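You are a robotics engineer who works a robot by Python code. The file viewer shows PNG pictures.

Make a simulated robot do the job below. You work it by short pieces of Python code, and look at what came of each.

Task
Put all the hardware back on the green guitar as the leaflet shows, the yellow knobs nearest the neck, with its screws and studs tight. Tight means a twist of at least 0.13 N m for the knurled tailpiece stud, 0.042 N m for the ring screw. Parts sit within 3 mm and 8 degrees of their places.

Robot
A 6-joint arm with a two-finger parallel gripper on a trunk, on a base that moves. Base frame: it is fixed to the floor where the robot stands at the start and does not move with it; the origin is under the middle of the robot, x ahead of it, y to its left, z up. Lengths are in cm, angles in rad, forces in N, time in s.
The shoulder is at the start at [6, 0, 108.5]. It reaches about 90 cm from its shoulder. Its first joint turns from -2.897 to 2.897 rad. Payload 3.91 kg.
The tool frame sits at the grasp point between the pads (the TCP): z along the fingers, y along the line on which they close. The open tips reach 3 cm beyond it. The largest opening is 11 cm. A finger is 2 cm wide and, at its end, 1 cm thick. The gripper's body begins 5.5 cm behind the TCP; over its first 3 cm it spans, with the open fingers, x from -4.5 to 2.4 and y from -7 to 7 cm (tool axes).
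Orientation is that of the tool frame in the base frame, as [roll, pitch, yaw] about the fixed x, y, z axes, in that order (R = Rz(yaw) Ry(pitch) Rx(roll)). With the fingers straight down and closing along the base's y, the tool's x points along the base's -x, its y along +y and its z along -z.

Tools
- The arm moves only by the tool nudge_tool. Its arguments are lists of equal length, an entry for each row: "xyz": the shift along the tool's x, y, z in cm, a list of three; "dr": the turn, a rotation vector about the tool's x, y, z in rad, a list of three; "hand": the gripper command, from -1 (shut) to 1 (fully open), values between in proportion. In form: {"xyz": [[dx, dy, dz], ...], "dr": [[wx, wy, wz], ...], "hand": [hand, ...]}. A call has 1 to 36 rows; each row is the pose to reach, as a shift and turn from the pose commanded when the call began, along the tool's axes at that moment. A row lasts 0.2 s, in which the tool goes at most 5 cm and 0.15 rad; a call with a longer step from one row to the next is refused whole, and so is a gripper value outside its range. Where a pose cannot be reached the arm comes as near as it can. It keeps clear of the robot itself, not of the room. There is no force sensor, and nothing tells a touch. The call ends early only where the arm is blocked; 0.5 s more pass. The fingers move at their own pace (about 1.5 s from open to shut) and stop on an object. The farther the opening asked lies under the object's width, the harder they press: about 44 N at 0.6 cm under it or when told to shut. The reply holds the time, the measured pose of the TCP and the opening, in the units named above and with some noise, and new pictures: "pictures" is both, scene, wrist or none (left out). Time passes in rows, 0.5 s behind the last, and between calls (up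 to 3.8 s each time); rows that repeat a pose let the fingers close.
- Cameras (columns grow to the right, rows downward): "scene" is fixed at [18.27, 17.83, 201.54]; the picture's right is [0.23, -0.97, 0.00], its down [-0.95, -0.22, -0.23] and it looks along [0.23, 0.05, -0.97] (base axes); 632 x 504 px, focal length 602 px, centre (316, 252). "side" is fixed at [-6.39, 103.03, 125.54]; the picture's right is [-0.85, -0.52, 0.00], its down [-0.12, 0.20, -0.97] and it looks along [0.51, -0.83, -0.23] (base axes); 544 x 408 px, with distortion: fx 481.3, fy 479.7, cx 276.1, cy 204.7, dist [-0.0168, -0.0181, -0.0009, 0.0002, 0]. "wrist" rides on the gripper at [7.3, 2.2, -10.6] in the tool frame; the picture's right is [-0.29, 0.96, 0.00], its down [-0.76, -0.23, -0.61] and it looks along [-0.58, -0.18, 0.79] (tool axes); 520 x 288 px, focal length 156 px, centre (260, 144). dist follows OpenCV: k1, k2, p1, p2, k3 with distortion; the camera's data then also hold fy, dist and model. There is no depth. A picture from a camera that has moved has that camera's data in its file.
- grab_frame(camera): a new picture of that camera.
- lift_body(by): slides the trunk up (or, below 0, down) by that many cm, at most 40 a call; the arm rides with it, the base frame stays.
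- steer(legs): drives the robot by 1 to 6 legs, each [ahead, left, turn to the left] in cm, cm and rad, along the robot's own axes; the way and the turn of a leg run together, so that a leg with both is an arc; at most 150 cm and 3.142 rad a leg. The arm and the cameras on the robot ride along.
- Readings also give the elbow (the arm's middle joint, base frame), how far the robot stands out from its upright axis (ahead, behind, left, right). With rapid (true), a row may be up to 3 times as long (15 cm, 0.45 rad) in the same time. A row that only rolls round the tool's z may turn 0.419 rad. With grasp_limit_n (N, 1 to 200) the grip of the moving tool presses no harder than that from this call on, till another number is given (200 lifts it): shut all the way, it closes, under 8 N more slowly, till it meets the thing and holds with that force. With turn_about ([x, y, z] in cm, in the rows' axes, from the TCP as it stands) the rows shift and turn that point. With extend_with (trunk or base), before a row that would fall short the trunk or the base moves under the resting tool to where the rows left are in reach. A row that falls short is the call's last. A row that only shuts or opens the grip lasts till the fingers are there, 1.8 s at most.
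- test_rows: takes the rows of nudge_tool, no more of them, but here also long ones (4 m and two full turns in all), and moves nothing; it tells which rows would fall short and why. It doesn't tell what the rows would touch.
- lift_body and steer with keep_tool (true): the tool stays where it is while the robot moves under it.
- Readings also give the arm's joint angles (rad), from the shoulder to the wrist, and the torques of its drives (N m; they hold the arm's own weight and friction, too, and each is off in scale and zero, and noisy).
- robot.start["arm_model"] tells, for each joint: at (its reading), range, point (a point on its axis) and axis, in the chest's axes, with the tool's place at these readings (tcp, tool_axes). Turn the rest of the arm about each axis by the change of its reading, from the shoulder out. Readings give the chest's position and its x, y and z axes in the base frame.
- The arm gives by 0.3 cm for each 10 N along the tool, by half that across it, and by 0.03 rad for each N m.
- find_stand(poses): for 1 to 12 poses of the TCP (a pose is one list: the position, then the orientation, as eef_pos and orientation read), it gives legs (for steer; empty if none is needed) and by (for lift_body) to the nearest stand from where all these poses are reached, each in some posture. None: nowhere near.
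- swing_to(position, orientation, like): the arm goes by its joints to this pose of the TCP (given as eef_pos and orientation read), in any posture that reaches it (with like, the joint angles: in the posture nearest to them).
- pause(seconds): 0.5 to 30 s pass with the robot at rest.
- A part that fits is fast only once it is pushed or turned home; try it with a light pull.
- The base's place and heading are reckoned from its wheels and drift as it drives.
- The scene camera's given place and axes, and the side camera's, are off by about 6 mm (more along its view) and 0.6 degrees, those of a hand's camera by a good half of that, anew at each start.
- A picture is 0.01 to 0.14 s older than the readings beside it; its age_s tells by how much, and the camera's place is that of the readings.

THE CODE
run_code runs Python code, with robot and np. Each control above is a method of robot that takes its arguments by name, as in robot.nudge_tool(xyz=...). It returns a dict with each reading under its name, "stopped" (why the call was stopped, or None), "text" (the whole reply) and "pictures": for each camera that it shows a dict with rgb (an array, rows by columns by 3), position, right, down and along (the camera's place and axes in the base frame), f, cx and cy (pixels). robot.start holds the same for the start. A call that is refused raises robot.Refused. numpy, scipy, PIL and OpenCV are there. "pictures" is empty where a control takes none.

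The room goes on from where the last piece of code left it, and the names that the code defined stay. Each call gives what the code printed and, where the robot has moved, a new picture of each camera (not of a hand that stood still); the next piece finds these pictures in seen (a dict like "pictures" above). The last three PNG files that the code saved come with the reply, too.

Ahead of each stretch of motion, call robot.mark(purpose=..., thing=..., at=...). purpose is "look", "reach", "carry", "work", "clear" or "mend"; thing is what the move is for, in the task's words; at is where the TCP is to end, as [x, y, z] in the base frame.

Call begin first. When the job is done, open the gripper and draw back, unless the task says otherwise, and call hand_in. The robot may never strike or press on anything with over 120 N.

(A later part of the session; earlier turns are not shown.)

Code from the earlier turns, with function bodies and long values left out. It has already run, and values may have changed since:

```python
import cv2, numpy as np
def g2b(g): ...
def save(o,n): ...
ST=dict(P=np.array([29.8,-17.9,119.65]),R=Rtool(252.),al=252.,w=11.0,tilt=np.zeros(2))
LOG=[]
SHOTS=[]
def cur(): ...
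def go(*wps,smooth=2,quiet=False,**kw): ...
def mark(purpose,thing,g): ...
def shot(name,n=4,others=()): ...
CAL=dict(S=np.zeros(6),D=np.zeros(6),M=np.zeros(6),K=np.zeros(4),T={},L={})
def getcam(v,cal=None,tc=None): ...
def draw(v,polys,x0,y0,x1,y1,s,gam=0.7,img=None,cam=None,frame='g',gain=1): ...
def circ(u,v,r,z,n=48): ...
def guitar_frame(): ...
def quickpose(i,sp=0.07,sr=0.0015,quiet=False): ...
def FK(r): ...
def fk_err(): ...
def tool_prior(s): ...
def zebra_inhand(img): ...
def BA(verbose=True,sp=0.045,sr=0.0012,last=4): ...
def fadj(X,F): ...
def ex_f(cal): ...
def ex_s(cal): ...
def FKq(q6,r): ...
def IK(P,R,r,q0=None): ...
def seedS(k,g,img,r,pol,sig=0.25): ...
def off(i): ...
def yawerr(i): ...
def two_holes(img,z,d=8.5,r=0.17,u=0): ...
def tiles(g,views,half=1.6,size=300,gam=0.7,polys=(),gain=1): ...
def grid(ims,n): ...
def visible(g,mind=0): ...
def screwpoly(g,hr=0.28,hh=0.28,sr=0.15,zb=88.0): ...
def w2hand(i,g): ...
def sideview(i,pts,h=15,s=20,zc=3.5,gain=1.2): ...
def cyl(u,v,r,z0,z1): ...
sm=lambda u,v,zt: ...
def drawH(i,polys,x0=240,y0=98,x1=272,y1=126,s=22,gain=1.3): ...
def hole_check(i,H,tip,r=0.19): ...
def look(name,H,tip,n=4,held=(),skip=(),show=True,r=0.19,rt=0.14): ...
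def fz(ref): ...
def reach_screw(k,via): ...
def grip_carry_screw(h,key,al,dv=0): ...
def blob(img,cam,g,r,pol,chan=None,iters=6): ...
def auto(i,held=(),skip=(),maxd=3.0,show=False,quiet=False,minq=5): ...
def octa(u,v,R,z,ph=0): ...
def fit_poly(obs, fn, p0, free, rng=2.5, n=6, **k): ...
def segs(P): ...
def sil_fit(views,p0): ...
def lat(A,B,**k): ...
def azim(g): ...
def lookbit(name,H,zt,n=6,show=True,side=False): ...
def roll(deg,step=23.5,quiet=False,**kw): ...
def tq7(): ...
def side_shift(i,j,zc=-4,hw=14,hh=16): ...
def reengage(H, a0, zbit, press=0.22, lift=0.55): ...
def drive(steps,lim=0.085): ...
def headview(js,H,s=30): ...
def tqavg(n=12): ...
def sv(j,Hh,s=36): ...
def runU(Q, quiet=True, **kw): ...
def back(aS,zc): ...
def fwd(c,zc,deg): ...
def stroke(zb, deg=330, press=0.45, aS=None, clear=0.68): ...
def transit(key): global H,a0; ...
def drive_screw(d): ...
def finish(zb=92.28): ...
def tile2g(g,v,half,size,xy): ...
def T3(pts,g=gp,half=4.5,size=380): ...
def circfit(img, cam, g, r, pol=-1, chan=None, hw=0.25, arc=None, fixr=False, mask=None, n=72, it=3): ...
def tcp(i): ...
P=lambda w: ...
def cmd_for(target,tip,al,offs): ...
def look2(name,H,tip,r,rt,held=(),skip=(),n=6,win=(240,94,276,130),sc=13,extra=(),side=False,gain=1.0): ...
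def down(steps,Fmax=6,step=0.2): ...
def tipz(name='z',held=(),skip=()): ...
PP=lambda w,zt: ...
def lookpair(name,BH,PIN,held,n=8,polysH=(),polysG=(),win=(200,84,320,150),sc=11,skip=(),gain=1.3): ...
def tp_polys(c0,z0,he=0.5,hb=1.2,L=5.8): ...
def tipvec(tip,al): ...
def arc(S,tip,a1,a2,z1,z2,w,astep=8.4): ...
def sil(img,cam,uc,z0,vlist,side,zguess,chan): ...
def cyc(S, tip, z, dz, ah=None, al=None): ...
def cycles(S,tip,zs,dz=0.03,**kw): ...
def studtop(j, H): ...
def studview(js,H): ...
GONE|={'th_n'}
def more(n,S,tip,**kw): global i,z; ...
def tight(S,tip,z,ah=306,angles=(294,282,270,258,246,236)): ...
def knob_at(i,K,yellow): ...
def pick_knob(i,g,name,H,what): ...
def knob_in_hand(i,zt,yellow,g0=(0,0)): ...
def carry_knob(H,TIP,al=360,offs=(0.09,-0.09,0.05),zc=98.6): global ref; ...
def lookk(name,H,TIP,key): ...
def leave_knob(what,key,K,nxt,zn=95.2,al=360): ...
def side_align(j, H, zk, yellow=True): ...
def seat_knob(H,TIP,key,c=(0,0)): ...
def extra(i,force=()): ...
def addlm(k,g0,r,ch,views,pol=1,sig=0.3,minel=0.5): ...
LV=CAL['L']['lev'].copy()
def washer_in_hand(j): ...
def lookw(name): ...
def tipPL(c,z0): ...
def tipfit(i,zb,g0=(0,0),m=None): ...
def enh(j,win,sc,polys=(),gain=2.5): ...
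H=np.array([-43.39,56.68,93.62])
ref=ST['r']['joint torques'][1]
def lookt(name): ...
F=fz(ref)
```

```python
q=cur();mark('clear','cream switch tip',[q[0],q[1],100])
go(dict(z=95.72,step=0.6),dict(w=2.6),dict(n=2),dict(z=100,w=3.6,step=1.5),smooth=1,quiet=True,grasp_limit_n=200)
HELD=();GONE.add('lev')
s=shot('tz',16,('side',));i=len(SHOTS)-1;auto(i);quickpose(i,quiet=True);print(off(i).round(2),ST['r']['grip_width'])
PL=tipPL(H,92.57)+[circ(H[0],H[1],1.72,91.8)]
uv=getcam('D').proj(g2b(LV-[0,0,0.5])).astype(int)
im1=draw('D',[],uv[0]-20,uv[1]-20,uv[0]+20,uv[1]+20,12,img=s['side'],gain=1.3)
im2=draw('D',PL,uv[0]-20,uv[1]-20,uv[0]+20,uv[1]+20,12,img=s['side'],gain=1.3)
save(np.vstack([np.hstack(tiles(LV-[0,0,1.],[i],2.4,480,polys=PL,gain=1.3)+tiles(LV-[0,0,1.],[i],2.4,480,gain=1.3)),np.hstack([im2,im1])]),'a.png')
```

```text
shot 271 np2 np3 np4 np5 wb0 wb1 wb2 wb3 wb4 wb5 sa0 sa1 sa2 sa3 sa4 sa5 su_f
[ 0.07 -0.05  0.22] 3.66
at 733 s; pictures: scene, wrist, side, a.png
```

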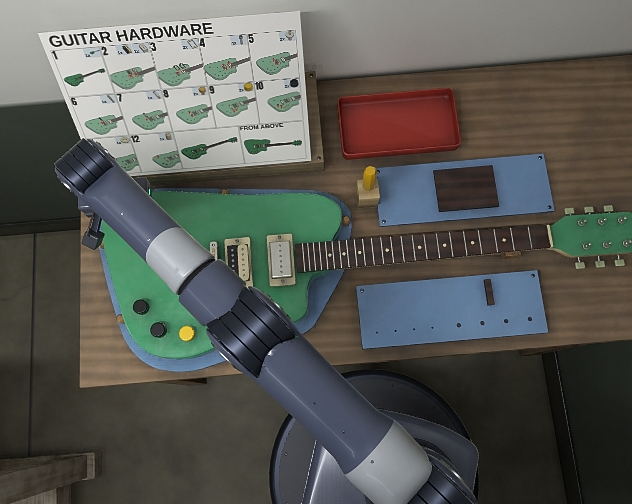

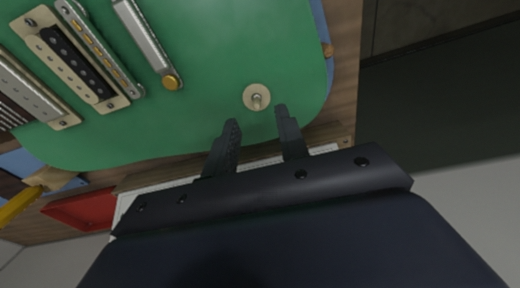

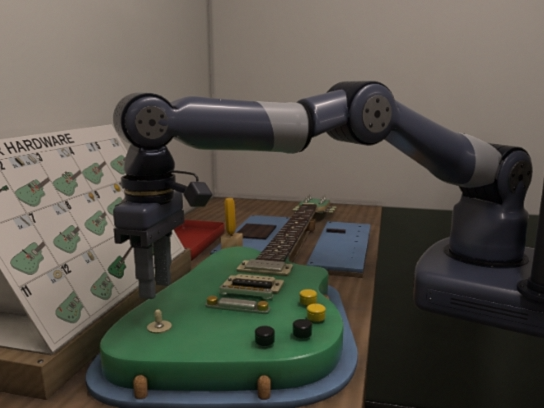

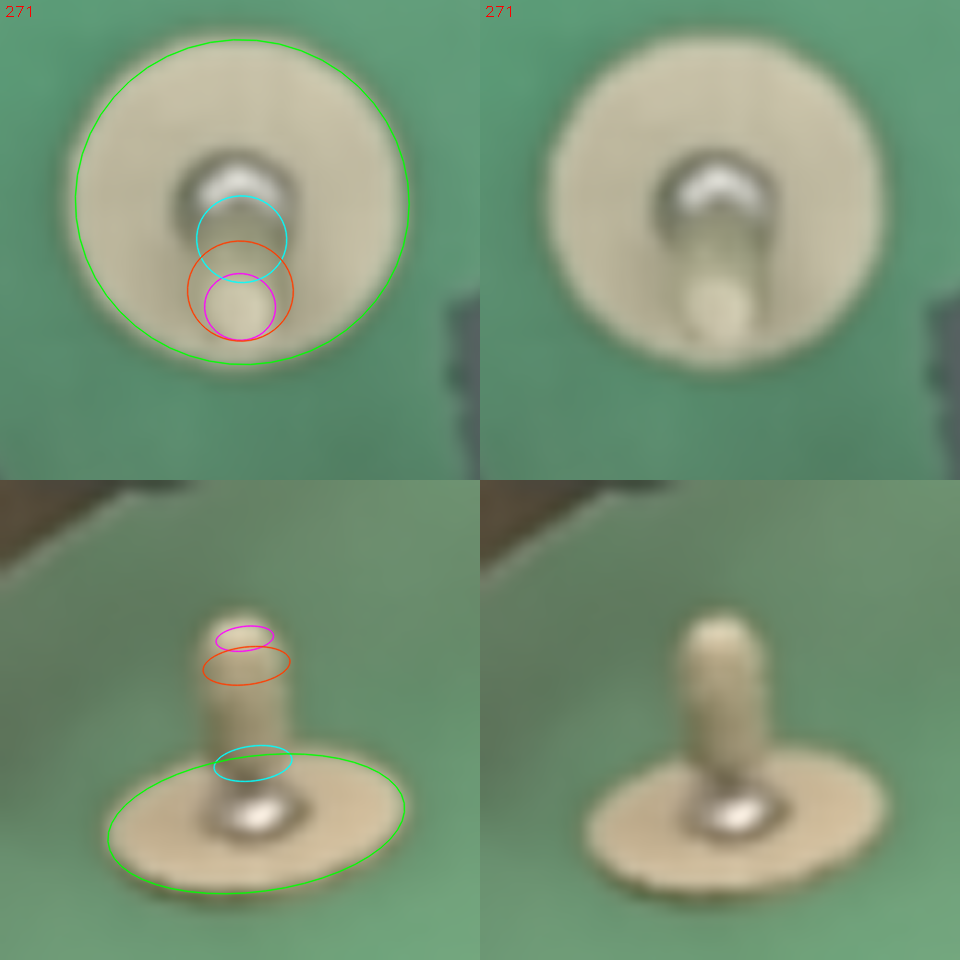

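```python
tgt=np.array([4.0,33.0,110.0]);mark('clear','green guitar',tgt)
go(dict(p=(-40.5,54.5,103.5),w=5),dict(p=tgt,w=11),smooth=3)
s=shot('end',16,('side','scene'));i=len(SHOTS)-1
sc=s['scene'];sd=s['side']
def up(im,x0,y0,x1,y1,k,gam=0.85): 
    o=cv2.resize(im[y0:y1,x0:x1].astype(np.float32),None,fx=k,fy=k,interpolation=cv2.INTER_CUBIC);return (255*(np.clip(o,0,255)/255)**gam).astype(np.uint8)
save(up(sc,90,180,360,370,5),'a.png');save(up(sd,130,235,350,360,6),'b.png');save(up(sc,35,8,320,185,5,1.0),'c.png')
```

```text
t737.7 g [  4.07  32.94 109.98] err [ 0.07 -0.06 -0.02] rot [-1. -2. -1.] al 270.0 w 10.82 tq [0.83, -5.11, -0.3, -6.48, 0.09, 0.04, 0.02] ch 108.50
at 738 s; pictures: scene, wrist, side, a.png, b.png, c.png
```

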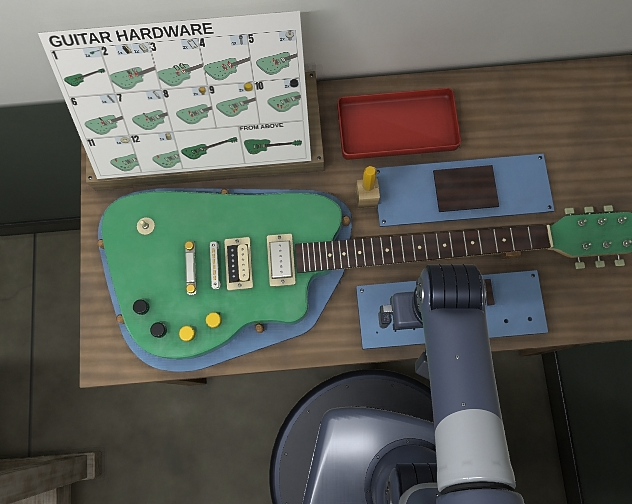

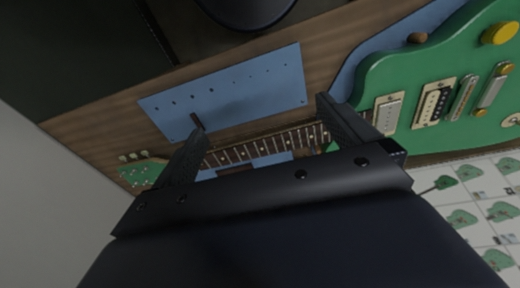

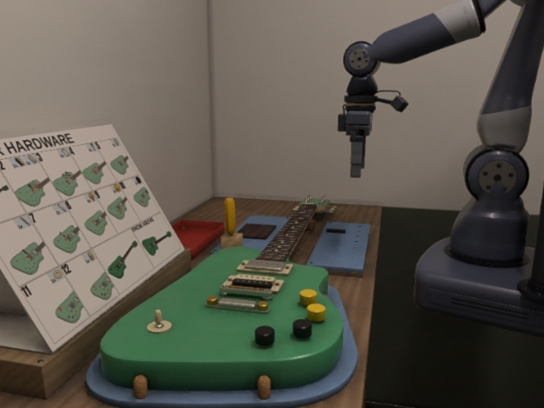

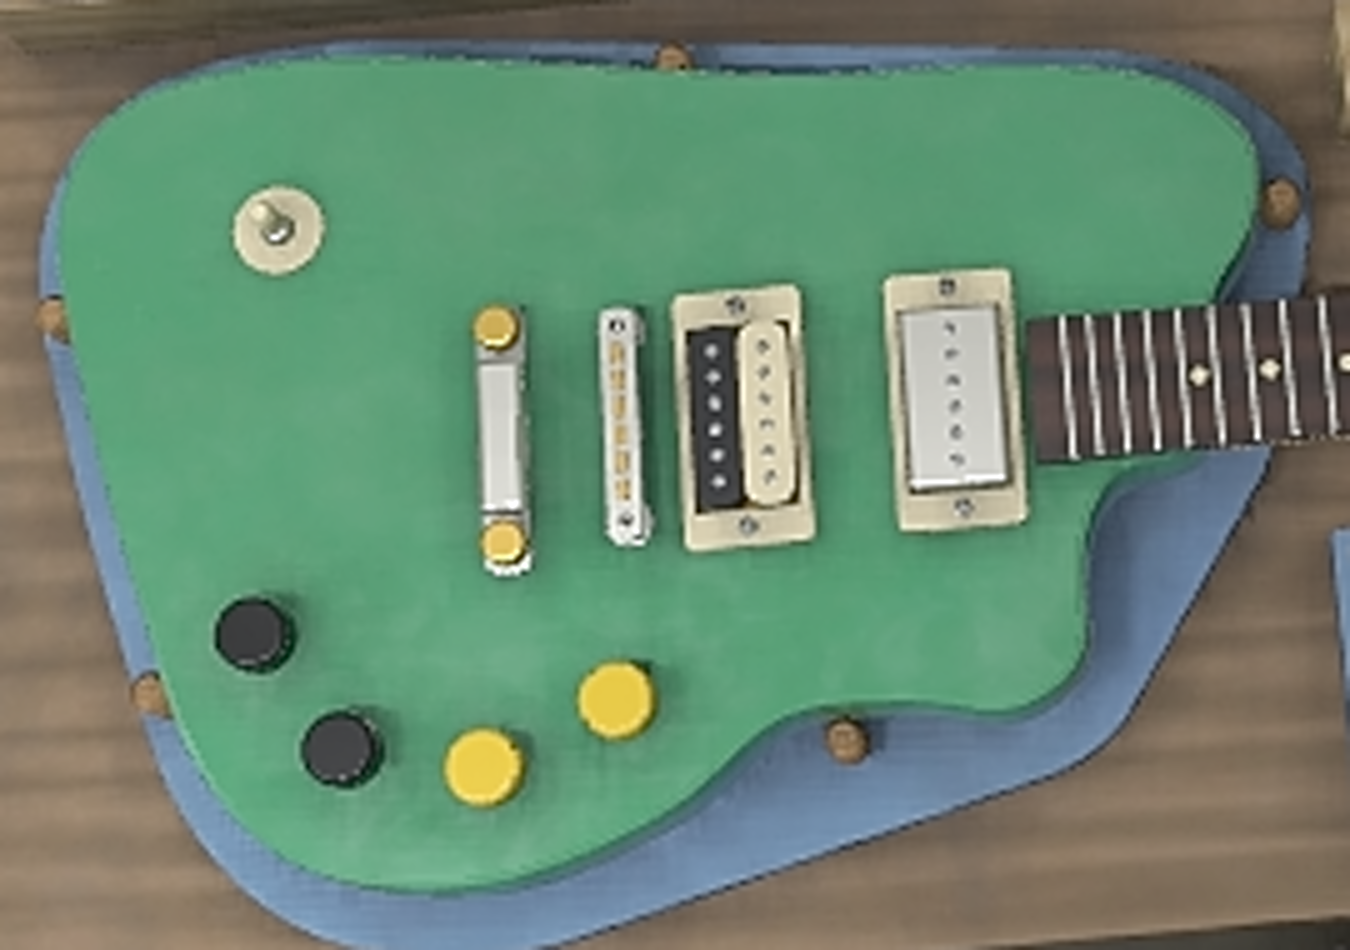

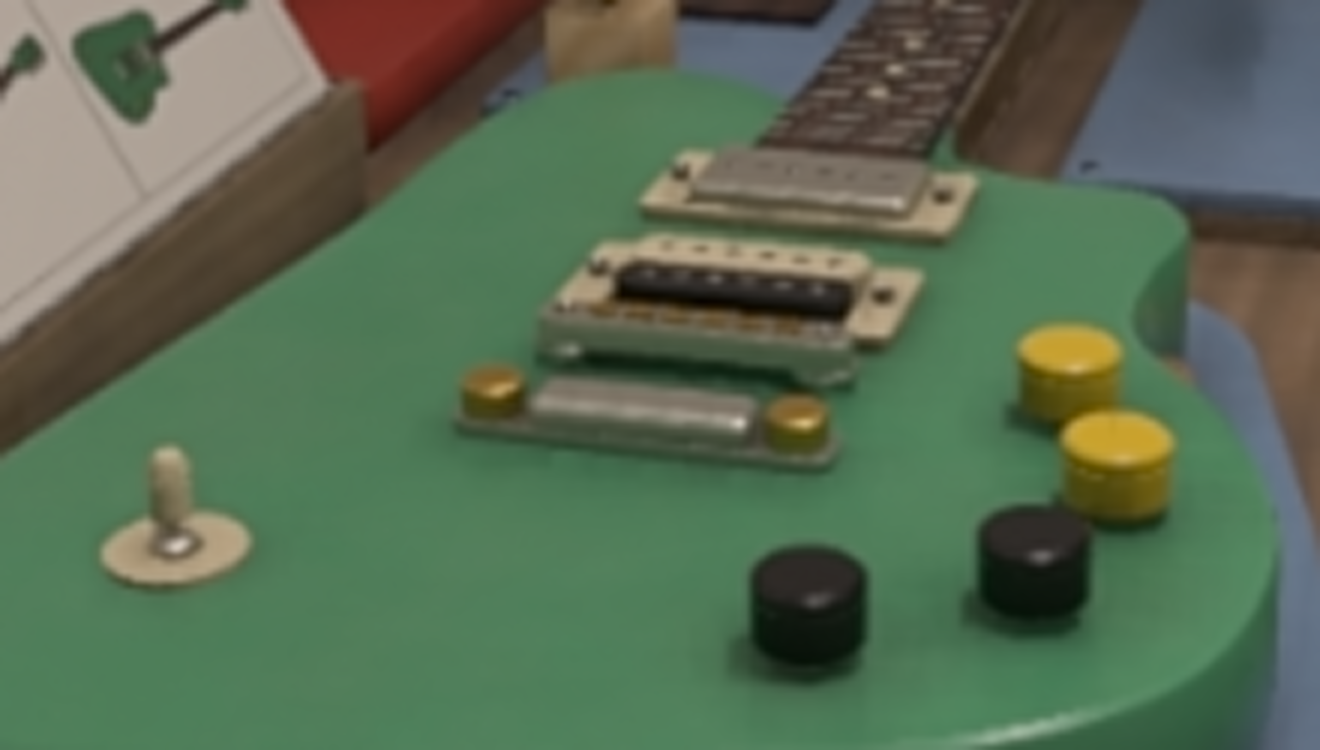

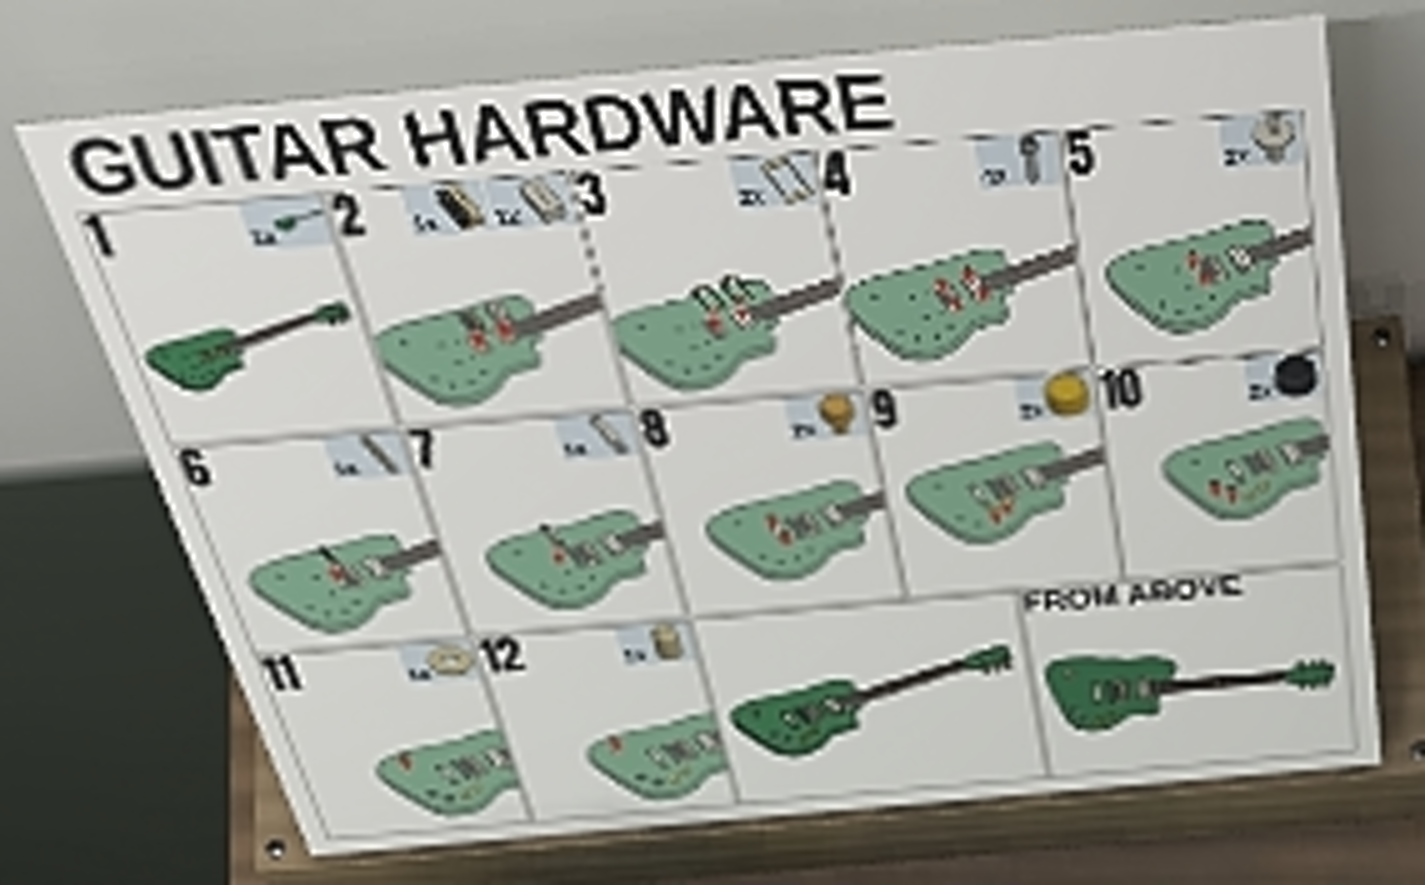

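```python
s0=robot.start['pictures']['scene']['rgb'].astype(np.float32)
df=np.abs(cv2.GaussianBlur(s0,(0,0),0.8)-cv2.GaussianBlur(sc.astype(np.float32),(0,0),0.8)).max(2)
save(np.hstack([s0.astype(np.uint8),np.repeat(np.clip(df*4,0,255)[...,None],3,2).astype(np.uint8)]),'a.png')
PL=[]
for k in('pt0','pt1','pt2','pt3'):
    h=CAL['L'][k];PL+=[circ(h[0],h[1],1.3,93.45),circ(h[0],h[1],1.35,92.05)]
save(draw('D',PL,245,280,335,352,14,img=sd,gain=1.3),'b.png')
```

```text
at 738 s; pictures: a.png, b.png
```

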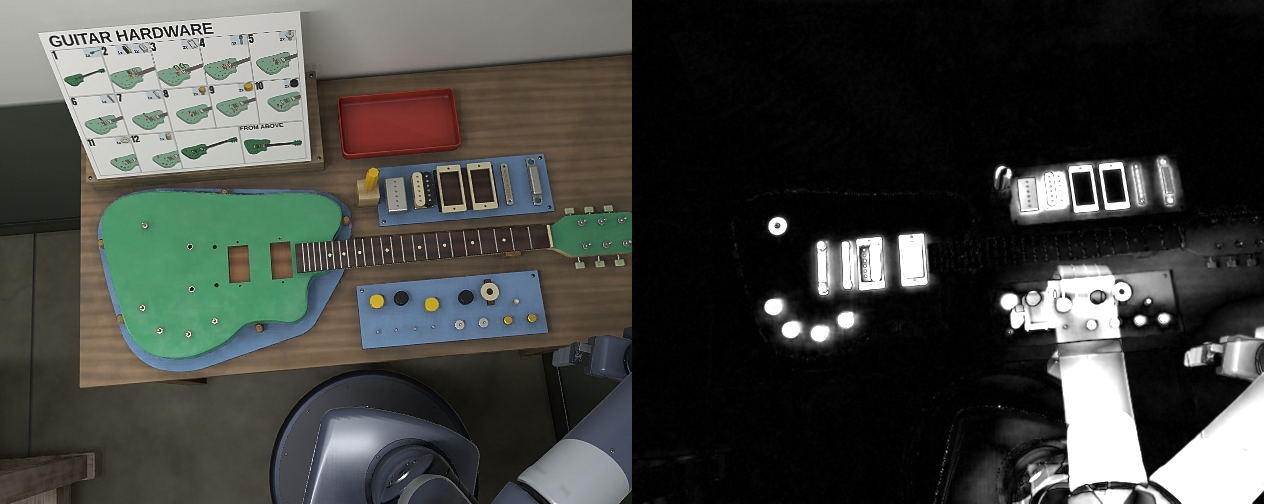

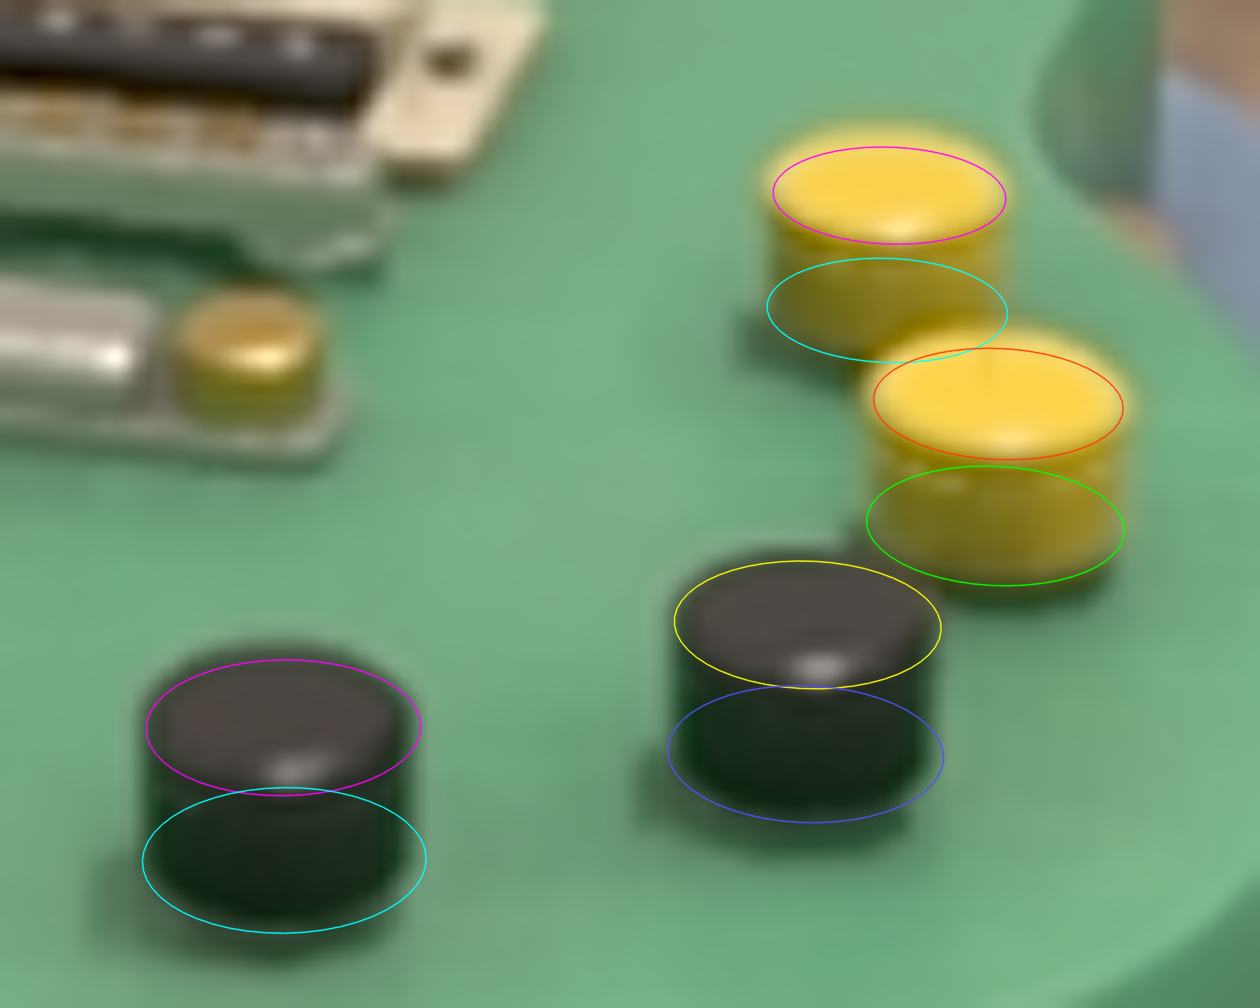

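Request:
hand_in()

```text
Handed in.
```

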